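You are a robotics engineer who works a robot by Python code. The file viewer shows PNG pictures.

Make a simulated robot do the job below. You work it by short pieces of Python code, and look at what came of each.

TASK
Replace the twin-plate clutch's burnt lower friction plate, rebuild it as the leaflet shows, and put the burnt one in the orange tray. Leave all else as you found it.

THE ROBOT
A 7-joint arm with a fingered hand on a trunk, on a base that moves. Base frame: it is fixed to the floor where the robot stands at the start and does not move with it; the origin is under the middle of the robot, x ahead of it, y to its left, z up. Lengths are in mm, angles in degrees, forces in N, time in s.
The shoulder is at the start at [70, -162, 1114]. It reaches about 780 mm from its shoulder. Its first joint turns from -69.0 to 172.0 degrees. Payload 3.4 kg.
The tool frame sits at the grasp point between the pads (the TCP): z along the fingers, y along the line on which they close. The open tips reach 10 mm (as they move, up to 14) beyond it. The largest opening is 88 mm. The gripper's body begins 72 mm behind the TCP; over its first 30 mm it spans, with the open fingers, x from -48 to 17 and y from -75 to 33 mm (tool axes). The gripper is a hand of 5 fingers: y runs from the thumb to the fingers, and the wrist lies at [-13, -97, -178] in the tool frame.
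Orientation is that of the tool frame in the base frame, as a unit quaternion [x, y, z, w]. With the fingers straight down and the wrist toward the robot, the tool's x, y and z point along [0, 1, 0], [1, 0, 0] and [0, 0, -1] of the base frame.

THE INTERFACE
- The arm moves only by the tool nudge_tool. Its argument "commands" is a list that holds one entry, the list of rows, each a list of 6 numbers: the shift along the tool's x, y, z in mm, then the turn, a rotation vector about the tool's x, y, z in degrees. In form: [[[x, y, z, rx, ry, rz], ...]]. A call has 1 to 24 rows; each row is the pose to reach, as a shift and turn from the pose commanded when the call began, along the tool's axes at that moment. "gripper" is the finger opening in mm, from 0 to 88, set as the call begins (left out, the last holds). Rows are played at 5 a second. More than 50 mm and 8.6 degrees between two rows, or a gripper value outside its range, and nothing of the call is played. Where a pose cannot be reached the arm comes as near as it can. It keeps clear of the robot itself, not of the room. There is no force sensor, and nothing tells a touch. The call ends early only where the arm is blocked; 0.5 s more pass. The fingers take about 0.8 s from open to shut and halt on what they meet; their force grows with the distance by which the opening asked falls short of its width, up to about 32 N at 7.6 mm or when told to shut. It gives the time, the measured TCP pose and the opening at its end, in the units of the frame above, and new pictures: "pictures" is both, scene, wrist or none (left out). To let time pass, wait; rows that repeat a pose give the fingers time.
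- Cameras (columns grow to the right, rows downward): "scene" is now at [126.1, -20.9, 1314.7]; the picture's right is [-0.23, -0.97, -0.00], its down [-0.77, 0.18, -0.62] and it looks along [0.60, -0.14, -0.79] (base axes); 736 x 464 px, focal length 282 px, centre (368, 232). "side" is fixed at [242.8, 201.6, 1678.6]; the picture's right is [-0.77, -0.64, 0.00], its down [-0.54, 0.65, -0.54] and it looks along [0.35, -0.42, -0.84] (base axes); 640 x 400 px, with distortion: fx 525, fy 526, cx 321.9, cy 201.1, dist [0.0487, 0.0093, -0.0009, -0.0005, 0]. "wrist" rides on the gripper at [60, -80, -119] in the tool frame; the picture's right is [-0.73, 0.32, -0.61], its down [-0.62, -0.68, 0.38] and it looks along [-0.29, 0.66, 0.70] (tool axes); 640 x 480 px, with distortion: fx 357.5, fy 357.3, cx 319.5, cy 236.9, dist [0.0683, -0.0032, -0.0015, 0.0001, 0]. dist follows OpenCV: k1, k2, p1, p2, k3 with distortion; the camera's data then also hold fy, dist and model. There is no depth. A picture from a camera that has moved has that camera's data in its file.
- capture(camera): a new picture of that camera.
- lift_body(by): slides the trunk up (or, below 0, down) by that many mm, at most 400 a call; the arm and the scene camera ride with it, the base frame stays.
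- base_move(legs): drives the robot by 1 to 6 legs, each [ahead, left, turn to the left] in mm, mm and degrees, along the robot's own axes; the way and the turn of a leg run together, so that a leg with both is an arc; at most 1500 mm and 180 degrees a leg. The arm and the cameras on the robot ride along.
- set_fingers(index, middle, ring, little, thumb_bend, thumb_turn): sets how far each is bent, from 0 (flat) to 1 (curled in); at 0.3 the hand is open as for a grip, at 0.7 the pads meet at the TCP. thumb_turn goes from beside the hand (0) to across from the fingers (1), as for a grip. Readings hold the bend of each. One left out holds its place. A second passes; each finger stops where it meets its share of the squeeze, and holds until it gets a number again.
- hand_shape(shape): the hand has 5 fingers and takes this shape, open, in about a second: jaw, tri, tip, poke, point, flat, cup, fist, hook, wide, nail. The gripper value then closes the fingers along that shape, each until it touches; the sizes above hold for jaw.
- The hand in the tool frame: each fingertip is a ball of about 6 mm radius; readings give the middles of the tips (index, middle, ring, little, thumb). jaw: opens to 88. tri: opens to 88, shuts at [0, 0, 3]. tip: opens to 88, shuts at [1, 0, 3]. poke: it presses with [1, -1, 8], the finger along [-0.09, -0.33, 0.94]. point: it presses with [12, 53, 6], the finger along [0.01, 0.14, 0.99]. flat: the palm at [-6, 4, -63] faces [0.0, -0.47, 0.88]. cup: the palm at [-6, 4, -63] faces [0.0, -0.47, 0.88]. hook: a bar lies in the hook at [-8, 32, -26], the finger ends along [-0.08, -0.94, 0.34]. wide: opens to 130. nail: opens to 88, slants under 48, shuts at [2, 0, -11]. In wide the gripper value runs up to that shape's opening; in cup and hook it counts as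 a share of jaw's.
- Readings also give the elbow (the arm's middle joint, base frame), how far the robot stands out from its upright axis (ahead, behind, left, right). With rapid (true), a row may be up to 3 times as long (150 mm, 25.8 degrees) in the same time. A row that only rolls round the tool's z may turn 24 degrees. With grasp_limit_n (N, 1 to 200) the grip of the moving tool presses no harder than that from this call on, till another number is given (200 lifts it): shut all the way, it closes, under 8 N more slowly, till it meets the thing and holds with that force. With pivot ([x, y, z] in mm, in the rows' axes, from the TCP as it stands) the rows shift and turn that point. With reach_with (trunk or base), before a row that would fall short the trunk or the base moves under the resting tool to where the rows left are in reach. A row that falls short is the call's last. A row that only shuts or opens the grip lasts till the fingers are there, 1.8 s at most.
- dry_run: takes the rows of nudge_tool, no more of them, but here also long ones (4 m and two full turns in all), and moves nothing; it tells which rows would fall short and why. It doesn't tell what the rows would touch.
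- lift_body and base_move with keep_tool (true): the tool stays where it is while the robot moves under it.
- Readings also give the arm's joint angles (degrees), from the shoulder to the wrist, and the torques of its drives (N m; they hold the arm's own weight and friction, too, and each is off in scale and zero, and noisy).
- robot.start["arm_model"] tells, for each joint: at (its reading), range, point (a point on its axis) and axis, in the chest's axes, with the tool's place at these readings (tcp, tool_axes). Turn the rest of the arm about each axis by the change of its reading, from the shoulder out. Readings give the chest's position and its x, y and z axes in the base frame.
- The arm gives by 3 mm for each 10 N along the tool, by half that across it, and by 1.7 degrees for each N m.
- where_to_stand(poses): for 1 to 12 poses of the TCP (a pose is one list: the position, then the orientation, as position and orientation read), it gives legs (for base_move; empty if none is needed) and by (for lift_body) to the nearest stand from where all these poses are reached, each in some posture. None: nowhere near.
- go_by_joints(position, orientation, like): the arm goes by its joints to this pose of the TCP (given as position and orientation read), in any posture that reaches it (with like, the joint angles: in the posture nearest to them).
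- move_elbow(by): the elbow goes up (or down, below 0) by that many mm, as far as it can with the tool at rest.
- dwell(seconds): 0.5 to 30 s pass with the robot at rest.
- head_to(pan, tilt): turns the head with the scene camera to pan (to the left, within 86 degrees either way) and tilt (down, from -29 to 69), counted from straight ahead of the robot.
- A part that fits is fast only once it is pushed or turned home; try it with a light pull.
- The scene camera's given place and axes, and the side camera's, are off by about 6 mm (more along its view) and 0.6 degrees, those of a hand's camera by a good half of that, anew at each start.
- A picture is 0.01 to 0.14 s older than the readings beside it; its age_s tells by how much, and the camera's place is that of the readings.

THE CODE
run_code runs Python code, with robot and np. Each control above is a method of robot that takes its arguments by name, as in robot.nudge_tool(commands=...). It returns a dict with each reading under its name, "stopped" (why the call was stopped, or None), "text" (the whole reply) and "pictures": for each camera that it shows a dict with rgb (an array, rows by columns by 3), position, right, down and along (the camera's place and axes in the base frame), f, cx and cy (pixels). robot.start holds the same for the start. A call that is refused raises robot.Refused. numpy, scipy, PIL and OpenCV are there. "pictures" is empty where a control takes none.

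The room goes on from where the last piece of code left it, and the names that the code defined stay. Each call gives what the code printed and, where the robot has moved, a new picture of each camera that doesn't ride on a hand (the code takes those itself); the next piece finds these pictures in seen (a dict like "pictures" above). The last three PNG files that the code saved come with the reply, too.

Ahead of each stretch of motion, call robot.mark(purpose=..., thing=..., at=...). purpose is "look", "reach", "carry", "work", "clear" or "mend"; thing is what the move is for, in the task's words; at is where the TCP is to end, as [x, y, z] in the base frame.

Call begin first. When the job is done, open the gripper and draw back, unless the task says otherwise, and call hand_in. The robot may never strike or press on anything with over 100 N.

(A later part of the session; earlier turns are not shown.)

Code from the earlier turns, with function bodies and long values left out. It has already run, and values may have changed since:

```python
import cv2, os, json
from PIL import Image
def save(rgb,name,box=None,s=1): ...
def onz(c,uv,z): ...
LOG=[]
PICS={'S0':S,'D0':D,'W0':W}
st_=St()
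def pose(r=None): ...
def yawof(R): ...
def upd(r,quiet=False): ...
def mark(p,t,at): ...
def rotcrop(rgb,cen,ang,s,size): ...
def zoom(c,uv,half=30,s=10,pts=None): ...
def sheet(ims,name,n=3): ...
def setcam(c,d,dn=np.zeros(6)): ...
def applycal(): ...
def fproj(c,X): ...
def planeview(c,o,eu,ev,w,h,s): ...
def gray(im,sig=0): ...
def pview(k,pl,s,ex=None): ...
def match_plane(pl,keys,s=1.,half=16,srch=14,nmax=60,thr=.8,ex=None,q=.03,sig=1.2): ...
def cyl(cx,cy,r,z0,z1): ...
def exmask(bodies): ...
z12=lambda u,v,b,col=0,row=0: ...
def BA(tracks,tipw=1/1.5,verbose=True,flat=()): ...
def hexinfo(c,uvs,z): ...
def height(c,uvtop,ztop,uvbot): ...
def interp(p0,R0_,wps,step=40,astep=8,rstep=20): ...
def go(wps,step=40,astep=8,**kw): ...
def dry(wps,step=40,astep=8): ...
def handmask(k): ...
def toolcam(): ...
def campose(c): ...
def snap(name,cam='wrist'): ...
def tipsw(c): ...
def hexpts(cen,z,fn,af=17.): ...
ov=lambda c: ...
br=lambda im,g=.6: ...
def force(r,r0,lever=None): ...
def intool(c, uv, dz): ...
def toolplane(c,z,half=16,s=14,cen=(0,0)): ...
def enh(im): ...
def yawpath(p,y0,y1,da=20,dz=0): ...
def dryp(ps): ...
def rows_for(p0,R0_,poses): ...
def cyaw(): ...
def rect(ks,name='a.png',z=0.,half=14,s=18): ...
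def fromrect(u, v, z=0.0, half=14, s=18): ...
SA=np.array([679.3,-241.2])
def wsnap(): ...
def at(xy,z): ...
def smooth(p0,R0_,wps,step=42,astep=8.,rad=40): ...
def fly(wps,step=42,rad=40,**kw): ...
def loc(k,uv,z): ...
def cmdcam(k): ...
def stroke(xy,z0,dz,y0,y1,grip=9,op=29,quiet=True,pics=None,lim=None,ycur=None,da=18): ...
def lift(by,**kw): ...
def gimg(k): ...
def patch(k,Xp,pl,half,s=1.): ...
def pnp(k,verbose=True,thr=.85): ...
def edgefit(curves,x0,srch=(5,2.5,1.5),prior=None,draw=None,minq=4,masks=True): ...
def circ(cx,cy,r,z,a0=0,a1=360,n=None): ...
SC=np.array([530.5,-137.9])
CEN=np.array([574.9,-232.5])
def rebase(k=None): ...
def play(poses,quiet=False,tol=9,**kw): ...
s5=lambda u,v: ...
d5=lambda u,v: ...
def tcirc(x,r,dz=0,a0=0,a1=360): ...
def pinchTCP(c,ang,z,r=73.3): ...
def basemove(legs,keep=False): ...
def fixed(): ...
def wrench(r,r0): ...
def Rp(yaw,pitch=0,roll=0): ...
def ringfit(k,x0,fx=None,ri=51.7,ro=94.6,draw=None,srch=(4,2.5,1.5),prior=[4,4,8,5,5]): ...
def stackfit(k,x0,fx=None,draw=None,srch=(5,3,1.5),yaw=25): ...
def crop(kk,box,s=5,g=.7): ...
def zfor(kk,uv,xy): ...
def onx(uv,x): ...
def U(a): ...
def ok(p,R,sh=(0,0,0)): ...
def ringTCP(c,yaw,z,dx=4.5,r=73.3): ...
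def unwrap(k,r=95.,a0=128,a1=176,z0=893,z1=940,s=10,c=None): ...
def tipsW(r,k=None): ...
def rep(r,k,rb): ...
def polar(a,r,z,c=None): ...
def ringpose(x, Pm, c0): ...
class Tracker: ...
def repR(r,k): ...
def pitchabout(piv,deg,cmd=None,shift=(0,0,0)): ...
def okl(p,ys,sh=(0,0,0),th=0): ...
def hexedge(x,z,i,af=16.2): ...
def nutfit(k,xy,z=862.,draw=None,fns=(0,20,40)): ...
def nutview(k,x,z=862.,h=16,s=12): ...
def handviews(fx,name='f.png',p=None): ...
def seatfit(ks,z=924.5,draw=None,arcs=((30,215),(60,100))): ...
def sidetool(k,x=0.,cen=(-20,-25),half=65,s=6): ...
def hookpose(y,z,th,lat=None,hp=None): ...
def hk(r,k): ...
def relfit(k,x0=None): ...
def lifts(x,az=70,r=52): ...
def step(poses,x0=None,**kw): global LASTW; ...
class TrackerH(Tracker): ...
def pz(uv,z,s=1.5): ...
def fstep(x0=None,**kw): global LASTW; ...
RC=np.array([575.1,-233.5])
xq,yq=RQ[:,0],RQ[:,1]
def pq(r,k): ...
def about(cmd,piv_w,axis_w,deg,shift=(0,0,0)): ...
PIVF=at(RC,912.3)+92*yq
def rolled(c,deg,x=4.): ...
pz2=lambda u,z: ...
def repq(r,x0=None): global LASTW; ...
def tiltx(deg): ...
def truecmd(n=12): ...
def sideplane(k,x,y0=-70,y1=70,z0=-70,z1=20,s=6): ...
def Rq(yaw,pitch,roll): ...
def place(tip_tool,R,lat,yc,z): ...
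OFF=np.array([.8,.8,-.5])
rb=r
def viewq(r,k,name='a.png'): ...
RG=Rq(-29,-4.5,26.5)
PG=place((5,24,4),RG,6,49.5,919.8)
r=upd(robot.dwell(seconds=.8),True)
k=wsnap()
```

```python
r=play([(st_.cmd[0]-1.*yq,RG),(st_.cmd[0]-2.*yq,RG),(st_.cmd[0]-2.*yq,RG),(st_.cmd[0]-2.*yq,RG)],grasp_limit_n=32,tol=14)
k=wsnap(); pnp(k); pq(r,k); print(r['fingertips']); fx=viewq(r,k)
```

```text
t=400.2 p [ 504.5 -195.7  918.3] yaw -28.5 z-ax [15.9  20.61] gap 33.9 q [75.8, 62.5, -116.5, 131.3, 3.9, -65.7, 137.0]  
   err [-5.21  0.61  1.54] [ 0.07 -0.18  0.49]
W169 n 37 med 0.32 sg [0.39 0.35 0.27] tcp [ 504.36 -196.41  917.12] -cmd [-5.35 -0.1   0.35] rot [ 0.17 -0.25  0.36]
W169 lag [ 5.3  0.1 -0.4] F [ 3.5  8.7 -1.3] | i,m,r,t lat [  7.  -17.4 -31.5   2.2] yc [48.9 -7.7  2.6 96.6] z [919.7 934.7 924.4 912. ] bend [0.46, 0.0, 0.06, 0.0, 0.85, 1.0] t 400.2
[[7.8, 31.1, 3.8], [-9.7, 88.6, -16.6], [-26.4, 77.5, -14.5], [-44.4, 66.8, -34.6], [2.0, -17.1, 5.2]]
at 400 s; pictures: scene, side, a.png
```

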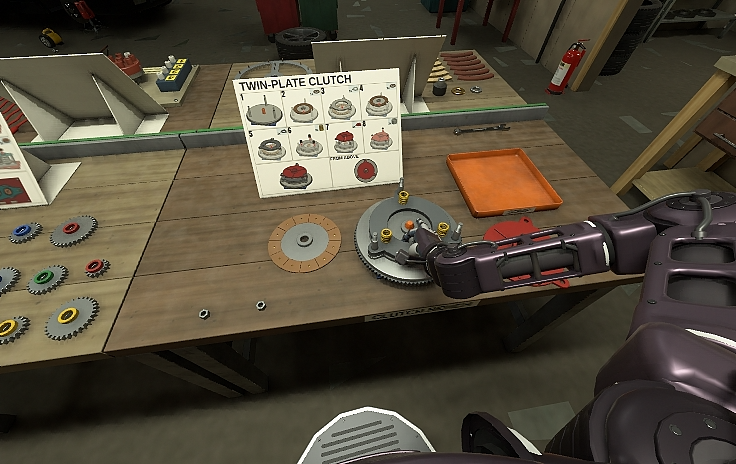

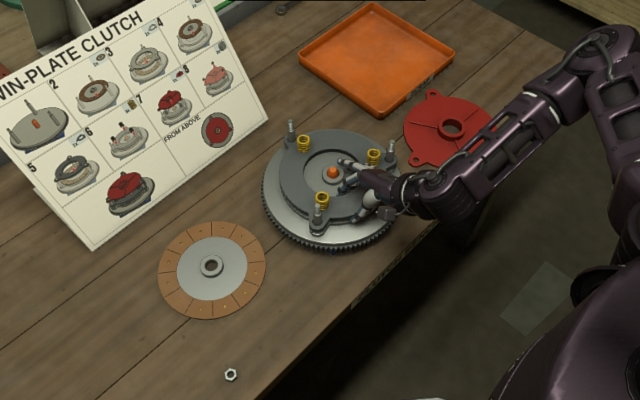

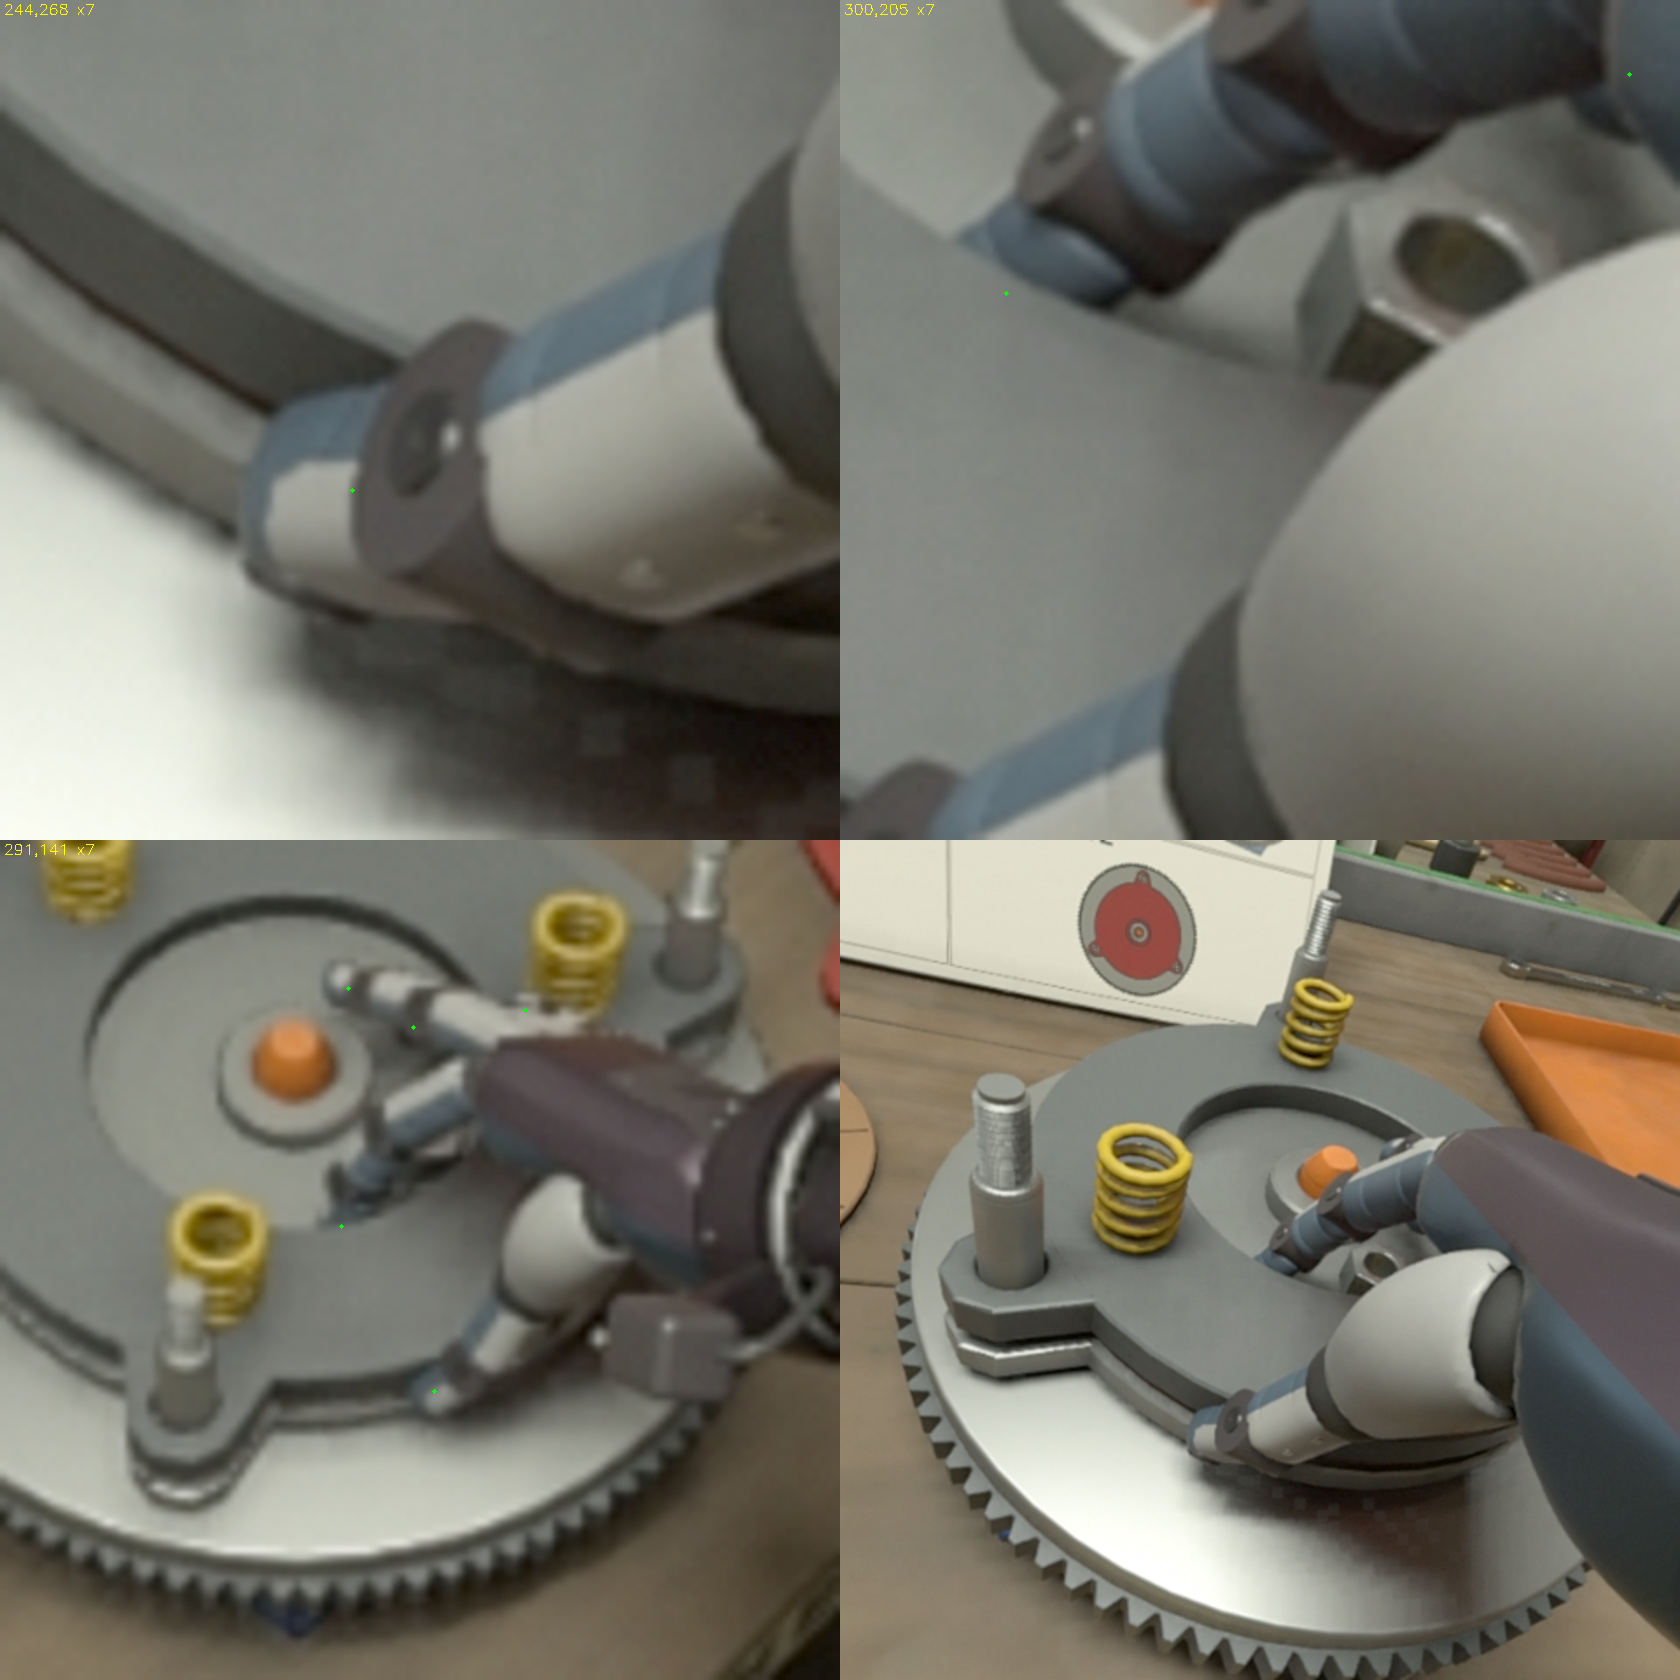

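```python
import linecache
hits=[]
for fn,v in linecache.cache.items():
    if len(v)>=3 and isinstance(v[2],list):
        src=''.join(v[2])
        if 'class Tracker' in src or 'TW=' in src: hits.append((fn,src))
print([h[0] for h in hits])
for fn,src in hits:
    if 'class Tracker' in src:
        i=src.index('class Tracker'); print('#',fn); print(src[i:i+1800])
print(hits[-1][1][-2500:])
```

```text
['code99', 'code115', 'code116', 'code117', 'code121', 'code137', 'code156']
# code99
    ptsR+=[polar(a,72,952)+9.5*U(b) for b in range(0,360,60)]+[polar(a,72,z)+10*U(
# code121
# code156
class Tracker' in src or 'TW=' in src: hits.append((fn,src))
print([h[0] for h in hits])
for fn,src in hits:
    if 'class Tracker' in src:
        i=src.index('class Tracker'); print('#',fn); print(src[i:i+1800])
print(hits[-1][1][-2500:])
print(inspect.getsource(handmask))
import linecache
hits=[]
for fn,v in linecache.cache.items():
    if len(v)>=3 and isinstance(v[2],list):
        src=''.join(v[2])
        if 'class Tracker' in src or 'TW=' in src: hits.append((fn,src))
print([h[0] for h in hits])
for fn,src in hits:
    if 'class Tracker' in src:
        i=src.index('class Tracker'); print('#',fn); print(src[i:i+1800])
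print(hits[-1][1][-2500:])
print(inspect.getsource(handmask))
at 400 s; pictures: none, as the robot has not moved
```

```python
c=PICS[k]; kref=k
im=br(cv2.resize(c['rgb'],None,fx=2,fy=2,interpolation=cv2.INTER_CUBIC),.7).copy()
ptsR=[polar(a,94.6,924.3) for a in (127,132,137,142)]+[polar(a,95,913.5) for a in (128,134,140)]+[polar(a,51.8,924.3) for a in (-10,5,20,35,50,65,80,95,110,125)]+[polar(a,94.6,924.3) for a in (15,30,45,60,75,90)]
for a in (115.2,-4.8):
    ptsR+=[polar(a,72,952)+9.5*U(b) for b in range(0,360,60)]
ptsR+=[polar(115.2,72,z)+10*U(b) for z in (930,940) for b in (100,190,270)]
ptsR+=[at(SC,924.3)+15*U(b) for b in (90,130,170,210)]
ptsW=[at(SC,975.5)+4.5*U(b) for b in (0,90,180,270)]+[at(SC,955)+7*U(b) for b in (90,270)]+[at(SA,975.5),at(SA,955)]+[polar(a,138,895) for a in (95,105,115,125,135,145)]+[at(CEN,933)+5*U(b) for b in (0,90)]
for P_,col in ((ptsR,(0,255,0)),(ptsW,(255,0,0))):
    for u in fproj(c,np.array(P_)): cv2.circle(im,(int(u[0]*2+.5),int(u[1]*2+.5)),3,col,-1)
for u in range(0,640,40):
    cv2.putText(im,str(u),(u*2,12),0,.4,(255,0,255),1)
for v in range(40,480,40): cv2.putText(im,str(v),(0,v*2),0,.4,(255,0,255),1)
Image.fromarray(im).save('a.png')
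```

```text
at 400 s; pictures: a.png
```

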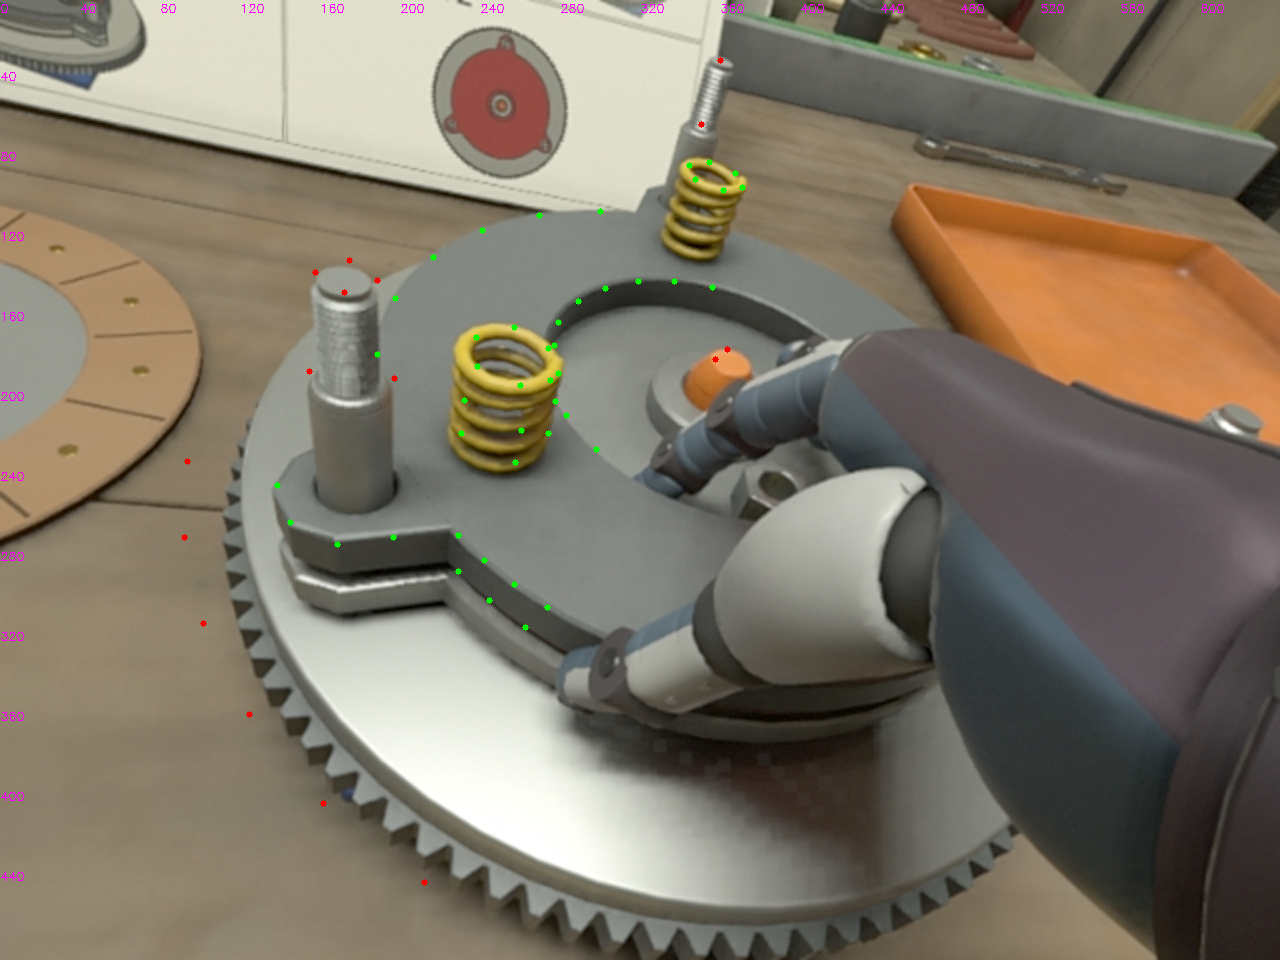

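```python
c=PICS[kref]; pz=lambda uv,z,s=2:onz(c,np.array(uv,float)/s,z)
ptsR=[polar(a,94.6,924.3) for a in (127,132,137,142)]+[polar(a,51.8,924.3) for a in (-10,5,20,35,50,110,125)]+[polar(a,94.6,924.3) for a in (15,30,45)]
for a in (115.2,-4.8): ptsR+=[polar(a,72,952)+9.5*U(b) for b in range(0,360,60)]
ptsR+=[at(SC,924.3)+15*U(b) for b in (130,170,210)]+[pz(u,924.3) for u in [(700,512),(740,521),(560,612)]]
ptsW=[pz(u,975) for u in [(316,282),(370,286),(343,268),(343,299),(720,60)]]+[pz(u,853.5) for u in [(57,248),(131,300),(141,370),(68,450),(192,332),(165,419),(138,262),(28,515),(22,213)]]+[pz(u,890) for u in [(232,560),(265,680),(320,755),(400,820),(500,885),(640,935),(905,930),(975,875)]]+[pz(u,880) for u in [(915,187),(895,222),(1213,243)]]+[pz(u,850) for u in [(930,146),(1112,184)]]
TW=Tracker(kref,ptsW,at(RC,919)); TR=Tracker(kref,ptsR,at(RC,919))
cg=(st_.cmd[0]-6.*yq-1.5*xq+[0,0,.6],RG.copy())
mark('work','pressure ring',about(cg,PIVF,xq,5.3,(0,0,7))[0])
def liftpose(d,lag,ex):  # ring tilt d, arm sag, extra pitch about the index
    c_=about(cg,PIVF,xq,d,(0,0,lag)); return about(c_,c_[0]+c_[1]@np.array([7.8,31,4.]),xq,ex)
ps=[(st_.cmd[0]-3.*yq-1*xq,RG),cg,liftpose(0,2.,.5),liftpose(.2,4,1.),liftpose(.7,5.5,1.),liftpose(1.3,6,1.),liftpose(1.9,6,1.),liftpose(2.5,6,1.)]
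r=play(ps,tol=14); k=repq(r,tiltx(2.5)); print(r['fingertips']); fx=viewq(r,k)
```

```text
t=402.5 p [ 500.7 -193.5  932.2] yaw -29.1 z-ax [13.06 22.2 ] gap 21.1 q [79.0, 64.4, -115.0, 133.2, 11.9, -64.1, 134.1]  
   err [-3.36  1.39  0.75] [ 0.34  0.18 -0.12]
W170 lag [ 3.1 -0.1 -0.9] F [ 2.9  6.1 -3.4] | i,m,r,t lat [  6.9 -18.4 -32.3   4.2] yc [56.5 -4.8  6.2 91.6] z [931.2 944.  934.4 931.3] bend [0.49, 0.0, 0.06, 0.0, 0.85, 1.0] t 402.5
   ring [-8.76  2.04  9.16 -0.29  4.65  0.21] 0.298 0.128 lift: pinch 12.7 nut 13.4 far 2.9 | tips on ring z [919.2 935.  916.8] rho [48.9 20.7 83.3]
[[7.3, 27.1, 5.5], [-9.7, 88.6, -16.6], [-26.4, 77.5, -14.5], [-45.8, 63.8, -31.3], [5.2, -8.0, 3.7]]
at 403 s; pictures: scene, side, a.png
```

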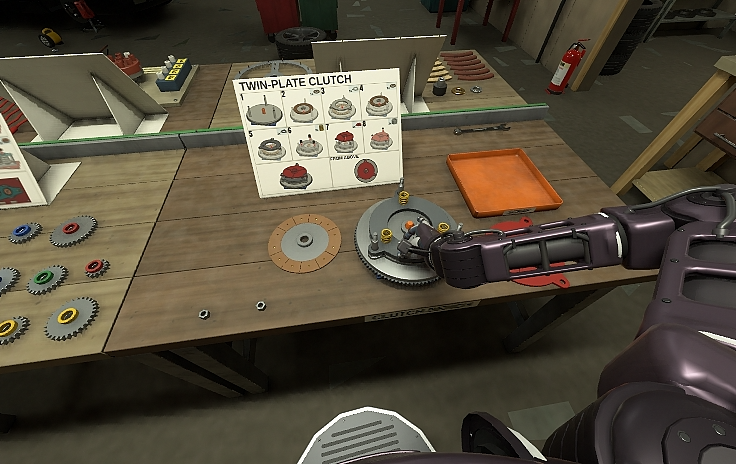

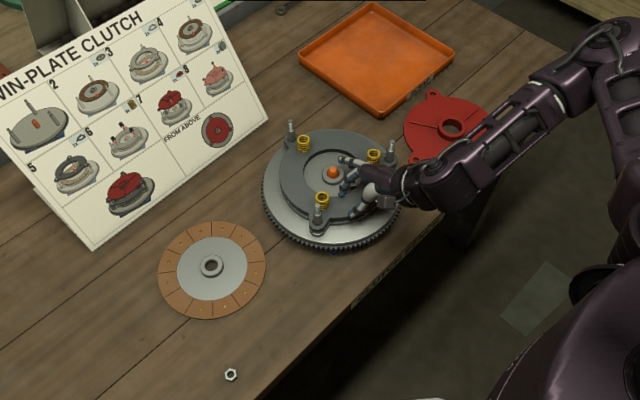

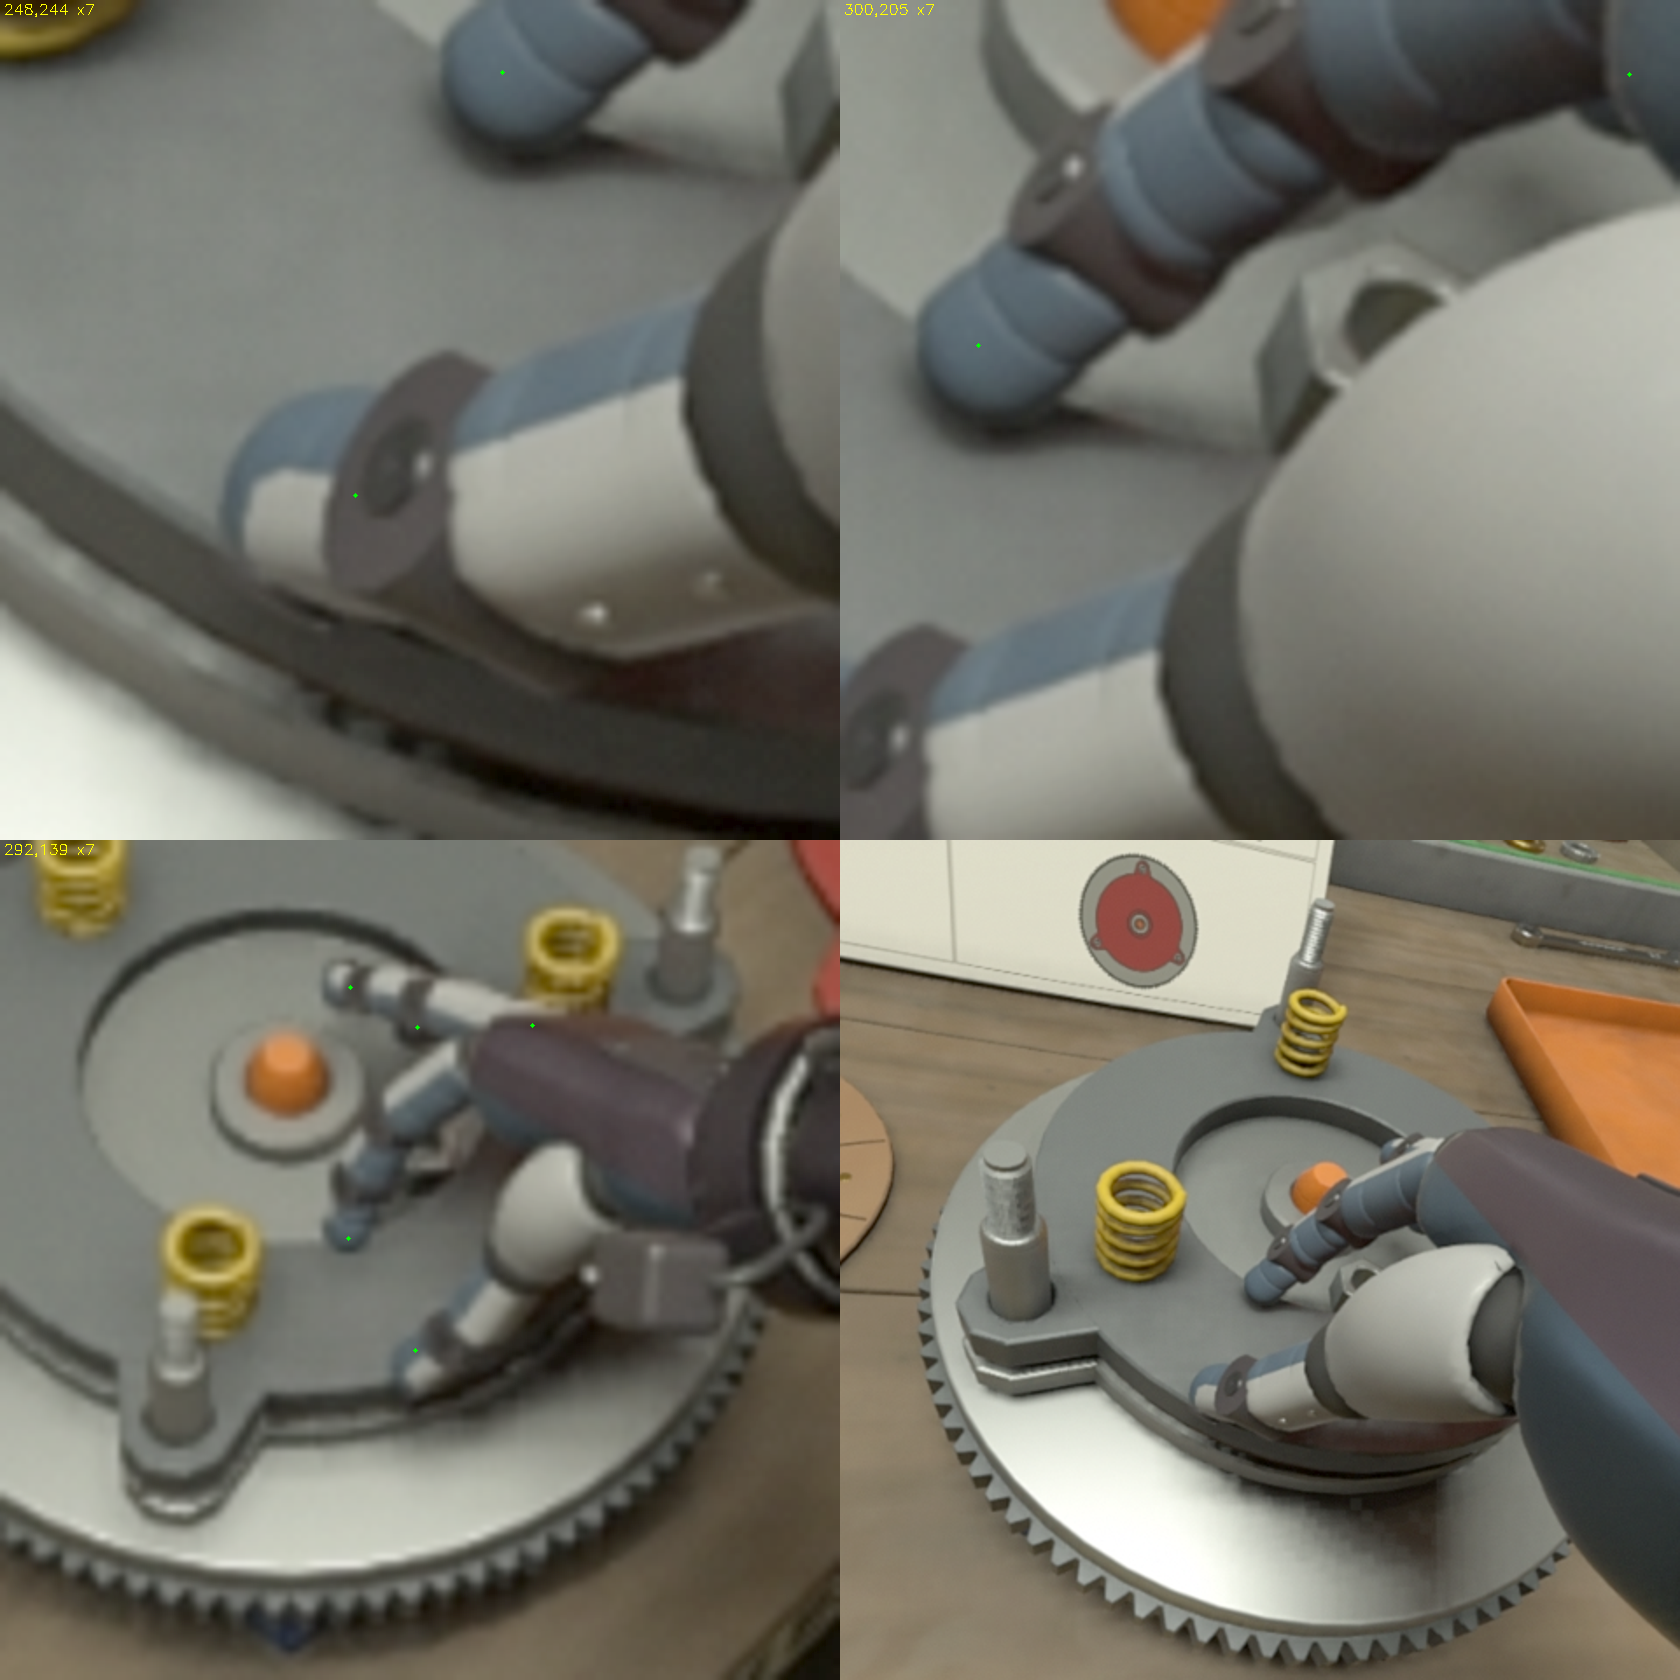

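```python
prev=None
for i,L in enumerate(LOG):
    if 228<L['time']<322:
        p_,R_=pose(L); ft=np.array(L['fingertips']) if 'fingertips' in L else None
        print(i,L['time'],np.round(p_,1),'yaw %.0f'%yawof(R_),L.get('shape'),L['finger_gap'],'Fz %.1f'%(force(L,prev)[0][2] if prev else 0),None if ft is None else ft[[0,1,2,4]].tolist())
    prev=L
```

```text
fingers 92.6 Fz 1.7 [[5.6, 53.9, 0.5], [-9.2, 56.2, 2.3], [-21.4, -6.1, -46.2], [5.0, -54.1, -0.5]]
129 244.0 [ 618.   -72.6 1010.9] yaw 55 tri 63.4 Fz 5.3 [[7.7, 37.1, 4.2], [-7.4, 36.7, 2.8], [-21.4, -5.4, -46.0], [-0.3, -37.7, 3.5]]
130 245.8 [ 617.6 -172.4 1011.4] yaw 55 tri 63.4 Fz 0.2 [[7.7, 37.1, 4.2], [-7.4, 36.7, 2.8], [-21.4, -5.4, -46.0], [-0.3, -37.7, 3.5]]
131 246.8 [ 615.4 -172.7  953.4] yaw 55 tri 63.4 Fz -0.1 [[7.7, 37.1, 4.2], [-7.4, 36.7, 2.8], [-21.4, -5.4, -46.0], [-0.3, -37.7, 3.5]]
132 247.9 [ 618.  -171.3  924.4] yaw 55 tri 63.4 Fz 0.2 [[7.7, 37.1, 4.2], [-7.4, 36.7, 2.8], [-21.4, -5.4, -46.0], [-0.3, -37.7, 3.5]]
133 249.3 [ 617.9 -171.2  924.4] yaw 55 tri 27.5 Fz 1.6 [[8.0, 23.8, 3.9], [-7.8, 22.8, 3.4], [-21.2, -6.1, -50.0], [0.0, -25.3, 2.9]]
134 250.4 [ 617.7 -171.9  929. ] yaw 55 tri 31.0 Fz 9.5 [[6.8, 23.1, 4.9], [-7.9, 24.2, 4.4], [-20.8, -5.1, -53.2], [0.0, -25.3, 2.9]]
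135 251.4 [ 618.  -172.3  938.4] yaw 55 tri 26.7 Fz -10.7 [[7.0, 20.6, 4.6], [-6.7, 20.9, 4.1], [-20.9, -6.0, -49.3], [-0.3, -21.4, 3.5]]
136 252.9 [ 617.7 -172.2  938.2] yaw 55 tri 28.5 Fz 0.6 [[7.0, 20.6, 4.6], [-6.7, 20.9, 4.1], [-20.6, -6.4, -47.8], [-0.3, -21.4, 3.5]]
137 254.5 [ 574.1 -231.2  950.7] yaw 25 tri 59.7 Fz -5.3 [[6.8, 35.0, 4.0], [-7.0, 34.9, 4.2], [-20.6, -6.4, -47.8], [-0.5, -35.5, 3.2]]
138 255.3 [ 573.7 -233.5  932.9] yaw 25 tri 59.7 Fz 1.0 [[6.8, 35.0, 4.0], [-7.0, 34.9, 4.2], [-20.6, -6.4, -47.8], [-0.5, -35.5, 3.2]]
139 256.6 [ 574.7 -230.7  922.9] yaw 25 tri 59.5 Fz -2.2 [[6.8, 35.0, 4.0], [-6.5, 34.4, 2.6], [-20.6, -6.4, -47.8], [-0.5, -35.5, 3.2]]
140 257.4 [ 574.3 -231.2  923.1] yaw 25 tri 50.1 Fz -3.5 [[7.2, 31.3, 3.5], [-6.6, 29.9, 3.0], [-20.7, -6.3, -48.8], [0.3, -29.7, 3.3]]
141 258.3 [ 573.6 -231.7  921.9] yaw 25 tri 28.0 Fz 0.9 [[7.0, 22.3, 2.7], [-7.5, 21.7, 2.2], [-21.3, -4.8, -54.0], [2.2, -22.1, 1.8]]
142 260.0 [ 575.4 -232.2  933.9] yaw 25 tri 18.0 Fz 3.9 [[6.9, 16.4, 3.0], [-7.4, 14.0, 2.6], [-19.8, -3.9, -55.1], [-0.2, -15.3, 2.4]]
143 260.8 [ 574.2 -231.9  931.3] yaw 25 tri 46.0 Fz 1.3 [[7.9, 30.1, 2.8], [-7.0, 29.9, 3.6], [-21.2, -4.7, -47.8], [0.4, -30.2, 2.1]]
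144 261.7 [ 576.3 -230.8  922.2] yaw 25 tri 47.3 Fz -2.8 [[7.9, 30.1, 2.8], [-7.1, 29.8, 3.4], [-21.5, -6.3, -46.3], [0.8, -31.1, 2.0]]
145 262.3 [ 575.  -231.4  923. ] yaw 25 tri 39.0 Fz -3.4 [[8.6, 23.9, 2.9], [-7.1, 23.4, 2.9], [-21.5, -6.3, -46.3], [-0.5, -28.2, 2.4]]
146 263.1 [ 575.1 -231.   923. ] yaw 25 tri 32.2 Fz -2.3 [[7.7, 20.0, 3.0], [-8.1, 20.6, 2.4], [-21.1, -5.9, -48.2], [-0.3, -24.8, 2.3]]
147 263.8 [ 576.9 -234.7  923.5] yaw 24 tri 21.9 Fz 10.9 [[10.6, 20.2, 3.3], [-12.2, 16.5, 1.7], [-21.0, -5.2, -52.5], [-0.1, -22.4, 2.6]]
148 264.6 [ 579.9 -232.4  930.8] yaw 25 tri 17.3 Fz -5.0 [[4.1, 6.1, 0.6], [-7.3, 7.2, -0.4], [-22.0, -4.7, -54.6], [-5.0, 2.9, -6.2]]
149 265.5 [ 574.8 -232.1  948.2] yaw 25 tri 2.4 Fz 3.9 [[7.3, 2.9, 3.0], [-7.4, 4.3, 3.4], [-21.6, -5.8, -49.3], [-1.2, -5.3, -0.2]]
150 266.5 [ 574.9 -232.2  948.3] yaw 25 tri 59.4 Fz -1.4 [[7.2, 36.0, 3.0], [-6.8, 36.3, 3.3], [-21.5, -6.3, -46.8], [0.0, -36.7, 2.3]]
151 267.6 [ 574.6 -231.5  922.6] yaw 25 tri 59.4 Fz -1.6 [[7.2, 36.0, 3.0], [-6.8, 36.3, 3.3], [-21.5, -6.3, -46.8], [0.0, -36.7, 2.3]]
152 268.7 [ 569.8 -230.7  923.6] yaw 25 fingers 76.7 Fz 1.4 [[5.3, 48.5, 2.3], [-6.3, 47.3, 3.3], [-21.5, -6.3, -46.8], [-4.4, -43.6, 3.0]]
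153 269.4 [ 569.8 -230.8  924. ] yaw 25 fingers 76.7 Fz 6.1 [[5.0, 48.8, 1.3], [-6.2, 47.2, 4.0], [-21.5, -6.3, -46.8], [-4.1, -41.9, 2.5]]
154 270.0 [ 570.6 -230.3  925.2] yaw 25 fingers 76.7 Fz 0.5 [[5.0, 48.8, 1.3], [-5.3, 47.9, 4.4], [-21.5, -6.3, -46.8], [-4.1, -41.9, 2.5]]
155 270.3 [ 571.4 -231.3  926.9] yaw 25 fingers 76.8 Fz 2.7 [[4.2, 49.0, 0.9], [-5.6, 47.8, 3.3], [-21.5, -6.3, -46.8], [-4.1, -41.9, 2.5]]
156 272.3 [ 571.  -230.9  928.6] yaw 25 fingers 76.9 Fz -1.8 [[4.2, 49.0, 0.9], [-5.6, 47.8, 3.3], [-21.5, -6.3, -46.8], [-6.3, -41.9, 3.4]]
157 273.2 [ 575.  -231.7  927.9] yaw 25 tri 62.7 Fz -6.0 [[7.2, 36.1, 4.3], [-7.4, 34.7, 2.9], [-20.7, -5.4, -47.3], [-0.8, -35.9, 3.1]]
158 275.0 [ 552.1 -221.7  974.1] yaw -5 tri 60.2 Fz -1.4 [[6.4, 37.4, 4.1], [-7.5, 37.1, 2.9], [-20.7, -5.8, -45.8], [0.9, -37.1, 2.1]]
159 276.3 [ 501.3 -221.2  976.2] yaw -5 tri 60.2 Fz 0.2 [[6.4, 37.4, 4.1], [-7.5, 37.1, 2.9], [-20.7, -5.8, -45.8], [0.9, -37.1, 2.1]]
160 277.2 [ 500.8 -221.   976.1] yaw -5 jaw 85.0 Fz -0.8 [[4.7, 49.3, 2.0], [-8.5, 50.4, 2.8], [-23.9, 45.3, 1.8], [0.5, -50.0, 1.1]]
161 278.8 [ 502.2 -220.9  921.1] yaw -5 jaw 65.8 Fz 0.3 [[5.1, 37.9, 3.9], [-10.2, 38.0, 2.7], [-23.5, 38.0, -0.1], [0.0, -39.6, 3.2]]
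162 281.0 [ 502.6 -220.8  920.8] yaw -5 jaw 33.7 Fz 2.0 [[5.0, 24.6, 3.2], [-10.0, 24.9, 3.1], [-23.6, 28.5, -0.2], [-0.4, -23.8, 3.4]]
163 281.7 [ 502.4 -221.   920.9] yaw -5 jaw 33.5 Fz 4.8 [[4.0, 23.9, 3.2], [-10.0, 24.9, 3.1], [-23.6, 28.5, -0.2], [-0.4, -23.8, 3.4]]
164 282.5 [ 503.2 -221.8  923.1] yaw -5 jaw 32.1 Fz 4.9 [[4.0, 23.9, 3.2], [-10.0, 24.3, 4.4], [-23.6, 28.5, -0.2], [-0.6, -25.1, 3.4]]
165 283.1 [ 503.3 -220.2  926.9] yaw -5 jaw 32.0 Fz -1.2 [[4.0, 23.9, 3.2], [-10.0, 24.3, 4.4], [-23.6, 28.5, -0.2], [-0.6, -25.1, 3.4]]
166 284.6 [ 503.3 -220.2  926.8] yaw -5 jaw 32.0 Fz 0.0 [[4.0, 23.9, 3.2], [-10.0, 24.3, 4.4], [-23.6, 28.5, -0.2], [-0.6, -25.1, 3.4]]
167 286.1 [ 503.4 -220.   926.8] yaw -5 jaw 31.9 Fz -0.4 [[4.7, 24.4, 5.1], [-8.9, 24.3, 3.8], [-23.6, 28.5, -0.2], [-0.6, -25.1, 3.4]]
168 287.0 [ 503.4 -220.5  926.7] yaw -5 jaw 29.6 Fz 0.2 [[4.8, 23.2, 4.4], [-8.7, 23.3, 3.9], [-22.6, 28.7, 0.8], [-0.6, -25.1, 3.4]]
169 288.1 [ 502.8 -221.   929.2] yaw -5 jaw 29.2 Fz 1.3 [[5.0, 24.3, 4.3], [-8.7, 23.3, 3.9], [-22.6, 28.7, 0.8], [-0.6, -25.1, 3.4]]
170 288.8 [ 501.8 -221.2  923.5] yaw -5 jaw 28.0 Fz -7.4 [[5.1, 22.9, 3.8], [-8.7, 23.6, 2.9], [-22.6, 27.9, 0.2], [-0.6, -25.1, 3.4]]
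171 290.1 [ 501.7 -221.1  925.5] yaw -5 jaw 59.9 Fz -3.3 [[5.5, 35.8, 4.5], [-8.3, 35.5, 3.7], [-22.6, 35.7, 0.0], [0.4, -36.4, 1.8]]
172 292.8 [ 451.  -129.5 1001.3] yaw 30 jaw 59.5 Fz -2.9 [[5.2, 35.4, 2.4], [-8.3, 35.5, 3.7], [-22.6, 35.7, 0.0], [0.4, -36.4, 1.8]]
173 294.4 [ 499.4  -31.4 1000.7] yaw 30 jaw 59.5 Fz 1.0 [[5.2, 35.4, 2.4], [-8.3, 35.5, 3.7], [-22.6, 35.7, 0.0], [0.4, -36.4, 1.8]]
174 295.2 [499.4 -31.3 999.5] yaw 30 tip 77.0 Fz -0.4 [[0.1, 49.2, 2.2], [-8.0, -3.5, -36.5], [-20.7, -6.1, -40.0], [-0.1, -48.9, 0.2]]
175 299.4 [487.8  71.7 880.8] yaw 94 tip 29.4 Fz 8.5 [[0.1, 19.2, 2.9], [-7.1, -4.0, -40.4], [-20.9, -6.3, -45.8], [-0.7, -21.3, 1.4]]
176 300.2 [490.8  74.2 863.8] yaw 94 tip 29.4 Fz -1.0 [[0.1, 19.2, 2.9], [-7.1, -4.0, -40.4], [-20.9, -6.3, -45.8], [-0.7, -21.3, 1.4]]
177 301.6 [490.8  74.3 864. ] yaw 94 tip 14.9 Fz 0.1 [[0.5, 11.2, 3.1], [-7.6, -2.9, -42.9], [-21.2, -6.2, -48.7], [0.2, -12.4, 2.3]]
178 304.5 [492.1 240.1 863.7] yaw 90 tip 14.5 Fz 1.5 [[0.5, 11.2, 3.1], [-7.0, -1.6, -48.9], [-20.8, -4.9, -54.0], [0.2, -12.4, 2.3]]
179 305.9 [492.4 239.9 863.3] yaw 90 tip 28.9 Fz -0.8 [[0.1, 20.1, 2.2], [-6.6, -3.0, -39.1], [-21.7, -6.0, -45.8], [-0.1, -20.9, 2.1]]
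180 308.5 [526.8  61.6 870.5] yaw 60 tip 28.9 Fz 2.3 [[0.1, 20.1, 2.2], [-6.6, -3.0, -39.1], [-21.7, -6.0, -45.8], [-0.1, -20.9, 2.1]]
181 309.2 [526.2  63.1 862.1] yaw 60 tip 28.9 Fz -1.3 [[0.1, 20.1, 2.2], [-6.6, -3.0, -39.1], [-21.7, -6.0, -45.8], [-0.1, -20.9, 2.1]]
182 310.8 [526.4  63.1 862.2] yaw 60 tip 13.2 Fz 0.3 [[0.2, 11.2, 4.3], [-6.9, -2.8, -45.4], [-19.8, -6.2, -51.4], [-0.5, -13.9, 2.3]]
183 314.4 [ 596.5 -197.9  946. ] yaw -33 tip 12.6 Fz -5.4 [[0.8, 10.5, 2.7], [-7.9, -2.4, -50.2], [-20.3, -3.7, -54.8], [1.4, -14.3, 2.7]]
184 315.5 [ 596.9 -199.1  925.4] yaw -33 tip 12.6 Fz 0.3 [[0.8, 10.5, 2.7], [-7.9, -2.4, -50.2], [-20.3, -3.7, -54.8], [1.4, -14.3, 2.7]]
185 316.9 [ 596.7 -199.3  925. ] yaw -33 tip 22.1 Fz 0.7 [[-0.3, 17.1, 4.1], [-7.1, -3.1, -41.3], [-20.5, -5.6, -48.8], [1.4, -17.8, 2.5]]
186 321.0 [ 600.5 -139.5  999.7] yaw 87 tip 22.1 Fz 2.7 [[-0.3, 17.1, 4.1], [-7.9, -2.0, -40.3], [-20.9, -4.1, -46.7], [1.4, -17.8, 2.5]]
at 403 s; pictures: none, as the robot has not moved
```

```python
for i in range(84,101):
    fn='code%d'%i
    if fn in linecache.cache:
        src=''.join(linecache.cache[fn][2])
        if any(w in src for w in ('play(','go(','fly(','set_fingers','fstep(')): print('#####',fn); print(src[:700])
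for i in range(120,129):
    L=LOG[i]; p_,R_=pose(L); print(i,L['time'],np.round(p_,1),'yaw %.0f'%yawof(R_),np.round(R_[:,2],2),L.get('shape'),'F',np.round(force(L,LOG[i-1])[0],1),np.array(L['fingertips'])[[0,1,4]].tolist())
print([kk for kk in PICS if kk[0]=='W' and 236<PICS[kk].get('time',0)<273][:5],PICS['W100'].keys())
```

```text
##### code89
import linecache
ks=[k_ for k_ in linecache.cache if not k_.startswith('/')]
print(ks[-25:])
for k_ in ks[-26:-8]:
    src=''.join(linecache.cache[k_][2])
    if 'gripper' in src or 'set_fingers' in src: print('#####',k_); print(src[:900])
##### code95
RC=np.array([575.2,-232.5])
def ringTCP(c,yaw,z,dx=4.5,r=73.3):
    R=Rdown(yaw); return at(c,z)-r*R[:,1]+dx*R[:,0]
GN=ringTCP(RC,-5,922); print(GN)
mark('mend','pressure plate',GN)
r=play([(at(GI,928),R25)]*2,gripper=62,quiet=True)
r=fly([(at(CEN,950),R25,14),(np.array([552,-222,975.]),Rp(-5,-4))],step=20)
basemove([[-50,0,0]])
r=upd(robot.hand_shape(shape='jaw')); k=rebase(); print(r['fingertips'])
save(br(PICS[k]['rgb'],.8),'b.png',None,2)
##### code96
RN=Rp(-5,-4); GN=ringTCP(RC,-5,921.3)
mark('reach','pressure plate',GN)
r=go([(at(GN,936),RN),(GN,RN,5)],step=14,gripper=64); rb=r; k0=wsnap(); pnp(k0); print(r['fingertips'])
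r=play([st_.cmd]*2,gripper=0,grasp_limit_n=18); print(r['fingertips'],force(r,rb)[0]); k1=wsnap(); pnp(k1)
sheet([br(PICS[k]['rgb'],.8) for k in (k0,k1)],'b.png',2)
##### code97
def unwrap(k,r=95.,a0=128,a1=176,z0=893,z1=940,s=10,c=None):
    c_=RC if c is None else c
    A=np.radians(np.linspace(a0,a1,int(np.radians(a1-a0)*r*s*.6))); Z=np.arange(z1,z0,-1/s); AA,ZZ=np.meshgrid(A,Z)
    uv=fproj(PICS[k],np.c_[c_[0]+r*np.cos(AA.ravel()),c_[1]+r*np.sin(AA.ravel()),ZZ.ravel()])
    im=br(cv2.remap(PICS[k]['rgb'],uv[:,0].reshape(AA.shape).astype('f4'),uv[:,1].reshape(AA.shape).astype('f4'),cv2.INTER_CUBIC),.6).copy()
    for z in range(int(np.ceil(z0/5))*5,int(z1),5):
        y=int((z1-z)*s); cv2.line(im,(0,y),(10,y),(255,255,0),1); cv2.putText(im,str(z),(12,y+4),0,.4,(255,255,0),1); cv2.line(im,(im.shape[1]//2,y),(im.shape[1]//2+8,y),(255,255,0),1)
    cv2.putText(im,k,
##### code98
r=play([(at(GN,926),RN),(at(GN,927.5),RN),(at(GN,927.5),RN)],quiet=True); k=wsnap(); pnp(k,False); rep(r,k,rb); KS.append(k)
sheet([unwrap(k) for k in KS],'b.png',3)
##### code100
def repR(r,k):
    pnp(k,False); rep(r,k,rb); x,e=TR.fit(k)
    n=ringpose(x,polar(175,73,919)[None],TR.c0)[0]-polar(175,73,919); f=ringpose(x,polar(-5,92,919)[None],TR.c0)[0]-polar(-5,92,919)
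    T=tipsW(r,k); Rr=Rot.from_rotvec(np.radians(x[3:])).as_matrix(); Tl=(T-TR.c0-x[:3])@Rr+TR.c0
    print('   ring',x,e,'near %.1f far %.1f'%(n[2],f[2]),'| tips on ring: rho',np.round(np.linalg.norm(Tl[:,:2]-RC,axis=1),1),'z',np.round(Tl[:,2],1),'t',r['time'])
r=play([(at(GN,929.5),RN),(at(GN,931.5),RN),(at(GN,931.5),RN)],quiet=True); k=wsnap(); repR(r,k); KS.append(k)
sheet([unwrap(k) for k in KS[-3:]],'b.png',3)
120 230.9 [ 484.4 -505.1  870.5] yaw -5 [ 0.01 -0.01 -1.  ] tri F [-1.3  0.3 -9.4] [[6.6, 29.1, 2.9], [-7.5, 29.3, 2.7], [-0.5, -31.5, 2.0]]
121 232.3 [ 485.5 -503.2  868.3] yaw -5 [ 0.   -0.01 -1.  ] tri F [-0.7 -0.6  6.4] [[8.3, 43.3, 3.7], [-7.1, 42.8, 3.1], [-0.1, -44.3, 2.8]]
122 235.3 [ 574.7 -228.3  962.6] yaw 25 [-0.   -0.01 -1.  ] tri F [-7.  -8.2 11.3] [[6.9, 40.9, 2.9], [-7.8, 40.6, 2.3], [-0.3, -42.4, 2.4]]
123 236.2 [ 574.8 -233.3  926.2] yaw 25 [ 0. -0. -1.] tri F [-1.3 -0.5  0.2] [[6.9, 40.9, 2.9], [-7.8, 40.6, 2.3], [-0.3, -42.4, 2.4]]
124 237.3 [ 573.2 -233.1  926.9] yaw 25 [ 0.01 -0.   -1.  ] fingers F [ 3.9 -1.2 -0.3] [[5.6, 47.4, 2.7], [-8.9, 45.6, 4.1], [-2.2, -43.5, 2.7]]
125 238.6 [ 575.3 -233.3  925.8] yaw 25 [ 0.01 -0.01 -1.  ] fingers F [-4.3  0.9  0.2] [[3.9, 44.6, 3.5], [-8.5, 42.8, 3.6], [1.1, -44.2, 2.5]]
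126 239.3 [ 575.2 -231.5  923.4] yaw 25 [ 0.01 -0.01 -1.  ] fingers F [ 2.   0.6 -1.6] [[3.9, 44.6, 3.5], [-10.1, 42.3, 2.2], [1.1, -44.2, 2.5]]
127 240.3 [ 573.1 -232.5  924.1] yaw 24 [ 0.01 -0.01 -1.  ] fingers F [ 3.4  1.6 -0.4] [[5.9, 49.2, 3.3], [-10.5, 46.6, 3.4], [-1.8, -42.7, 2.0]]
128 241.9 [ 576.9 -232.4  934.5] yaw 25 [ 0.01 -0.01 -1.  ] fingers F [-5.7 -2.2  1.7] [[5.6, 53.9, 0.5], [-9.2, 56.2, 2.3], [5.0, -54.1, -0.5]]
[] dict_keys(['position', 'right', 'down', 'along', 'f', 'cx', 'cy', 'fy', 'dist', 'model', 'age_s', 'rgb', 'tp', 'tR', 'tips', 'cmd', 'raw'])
at 403 s; pictures: none, as the robot has not moved
```

```python
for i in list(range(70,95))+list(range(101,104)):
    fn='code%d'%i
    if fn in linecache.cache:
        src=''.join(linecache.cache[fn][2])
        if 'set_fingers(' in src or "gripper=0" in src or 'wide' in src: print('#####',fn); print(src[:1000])
for kk,c in PICS.items():
    if kk[0]=='W' and c.get('tips') is not None and abs(np.array(c['tips'])[0][1]-49)<1.5 and 915<c['tp'][2]<930: print(kk,c['tp'],np.array(c['tips'])[[0,4]].tolist())
```

```text
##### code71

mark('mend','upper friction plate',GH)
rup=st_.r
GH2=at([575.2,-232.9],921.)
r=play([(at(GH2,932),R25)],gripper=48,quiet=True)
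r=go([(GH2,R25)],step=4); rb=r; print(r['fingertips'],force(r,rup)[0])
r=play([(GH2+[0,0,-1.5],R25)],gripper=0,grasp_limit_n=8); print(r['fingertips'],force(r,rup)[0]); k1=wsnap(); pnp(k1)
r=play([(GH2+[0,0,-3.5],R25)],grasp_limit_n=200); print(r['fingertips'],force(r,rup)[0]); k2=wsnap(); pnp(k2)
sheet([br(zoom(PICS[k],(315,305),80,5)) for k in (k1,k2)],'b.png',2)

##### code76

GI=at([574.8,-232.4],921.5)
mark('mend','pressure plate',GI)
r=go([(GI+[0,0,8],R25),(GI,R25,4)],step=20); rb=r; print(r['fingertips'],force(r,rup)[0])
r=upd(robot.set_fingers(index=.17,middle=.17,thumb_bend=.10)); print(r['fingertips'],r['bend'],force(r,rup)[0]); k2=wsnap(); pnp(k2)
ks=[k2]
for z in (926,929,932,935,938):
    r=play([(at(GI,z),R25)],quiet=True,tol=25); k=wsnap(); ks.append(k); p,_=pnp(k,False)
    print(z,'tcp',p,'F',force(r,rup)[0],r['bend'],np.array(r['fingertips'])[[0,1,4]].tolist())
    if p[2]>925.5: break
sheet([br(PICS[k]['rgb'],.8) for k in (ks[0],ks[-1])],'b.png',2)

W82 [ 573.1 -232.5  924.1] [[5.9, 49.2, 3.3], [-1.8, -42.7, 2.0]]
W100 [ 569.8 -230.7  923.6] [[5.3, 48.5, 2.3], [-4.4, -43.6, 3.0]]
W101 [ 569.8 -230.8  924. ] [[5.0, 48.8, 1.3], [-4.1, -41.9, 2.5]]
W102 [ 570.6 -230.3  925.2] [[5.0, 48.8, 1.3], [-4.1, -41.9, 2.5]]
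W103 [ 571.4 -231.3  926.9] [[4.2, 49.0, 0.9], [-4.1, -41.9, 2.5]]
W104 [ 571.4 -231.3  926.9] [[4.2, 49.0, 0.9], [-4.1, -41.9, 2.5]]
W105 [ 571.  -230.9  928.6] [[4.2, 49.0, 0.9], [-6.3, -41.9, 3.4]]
at 403 s; pictures: none, as the robot has not moved
```

```python
def tp_(k):
    c=PICS[k]; p,R=campose(c); return np.array(c['tips'])@R.T+p
ims=[]
for kk in ('W99','W103'):
    c=PICS[kk]; u=fproj(c,tp_(kk)); print(kk,np.round(tp_(kk),1).tolist(),c['tips'])
    ims+=[br(zoom(c,u[0]+[20,-10],45,9,pts=u),.7),br(zoom(c,u[4]+[25,0],75,6,pts=u),.7)[:810,:810]]
sheet(ims,'a.png',2); save(br(PICS['W103']['rgb'],.7),'b.png',s=2)
```

```text
W99 [[604.1, -210.4, 945.0], [610.3, -223.0, 944.7], [577.9, -254.2, 994.9], [581.5, -262.5, 999.9], [541.2, -247.5, 945.8]] [[  7.2  36.    3. ]
 [ -6.8  36.3   3.3]
 [-21.5  -6.3 -46.8]
 [-30.5  -6.6 -51.9]
 [  0.  -36.7   2.3]]
W103 [[613.9, -206.9, 926.1], [617.0, -216.3, 923.7], [574.9, -253.7, 973.9], [578.4, -262.0, 978.9], [535.0, -252.8, 924.8]] [[  4.2  49.    0.9]
 [ -5.6  47.8   3.3]
 [-21.5  -6.3 -46.8]
 [-30.5  -6.6 -51.9]
 [ -4.1 -41.9   2.5]]
at 403 s; pictures: a.png, b.png
```

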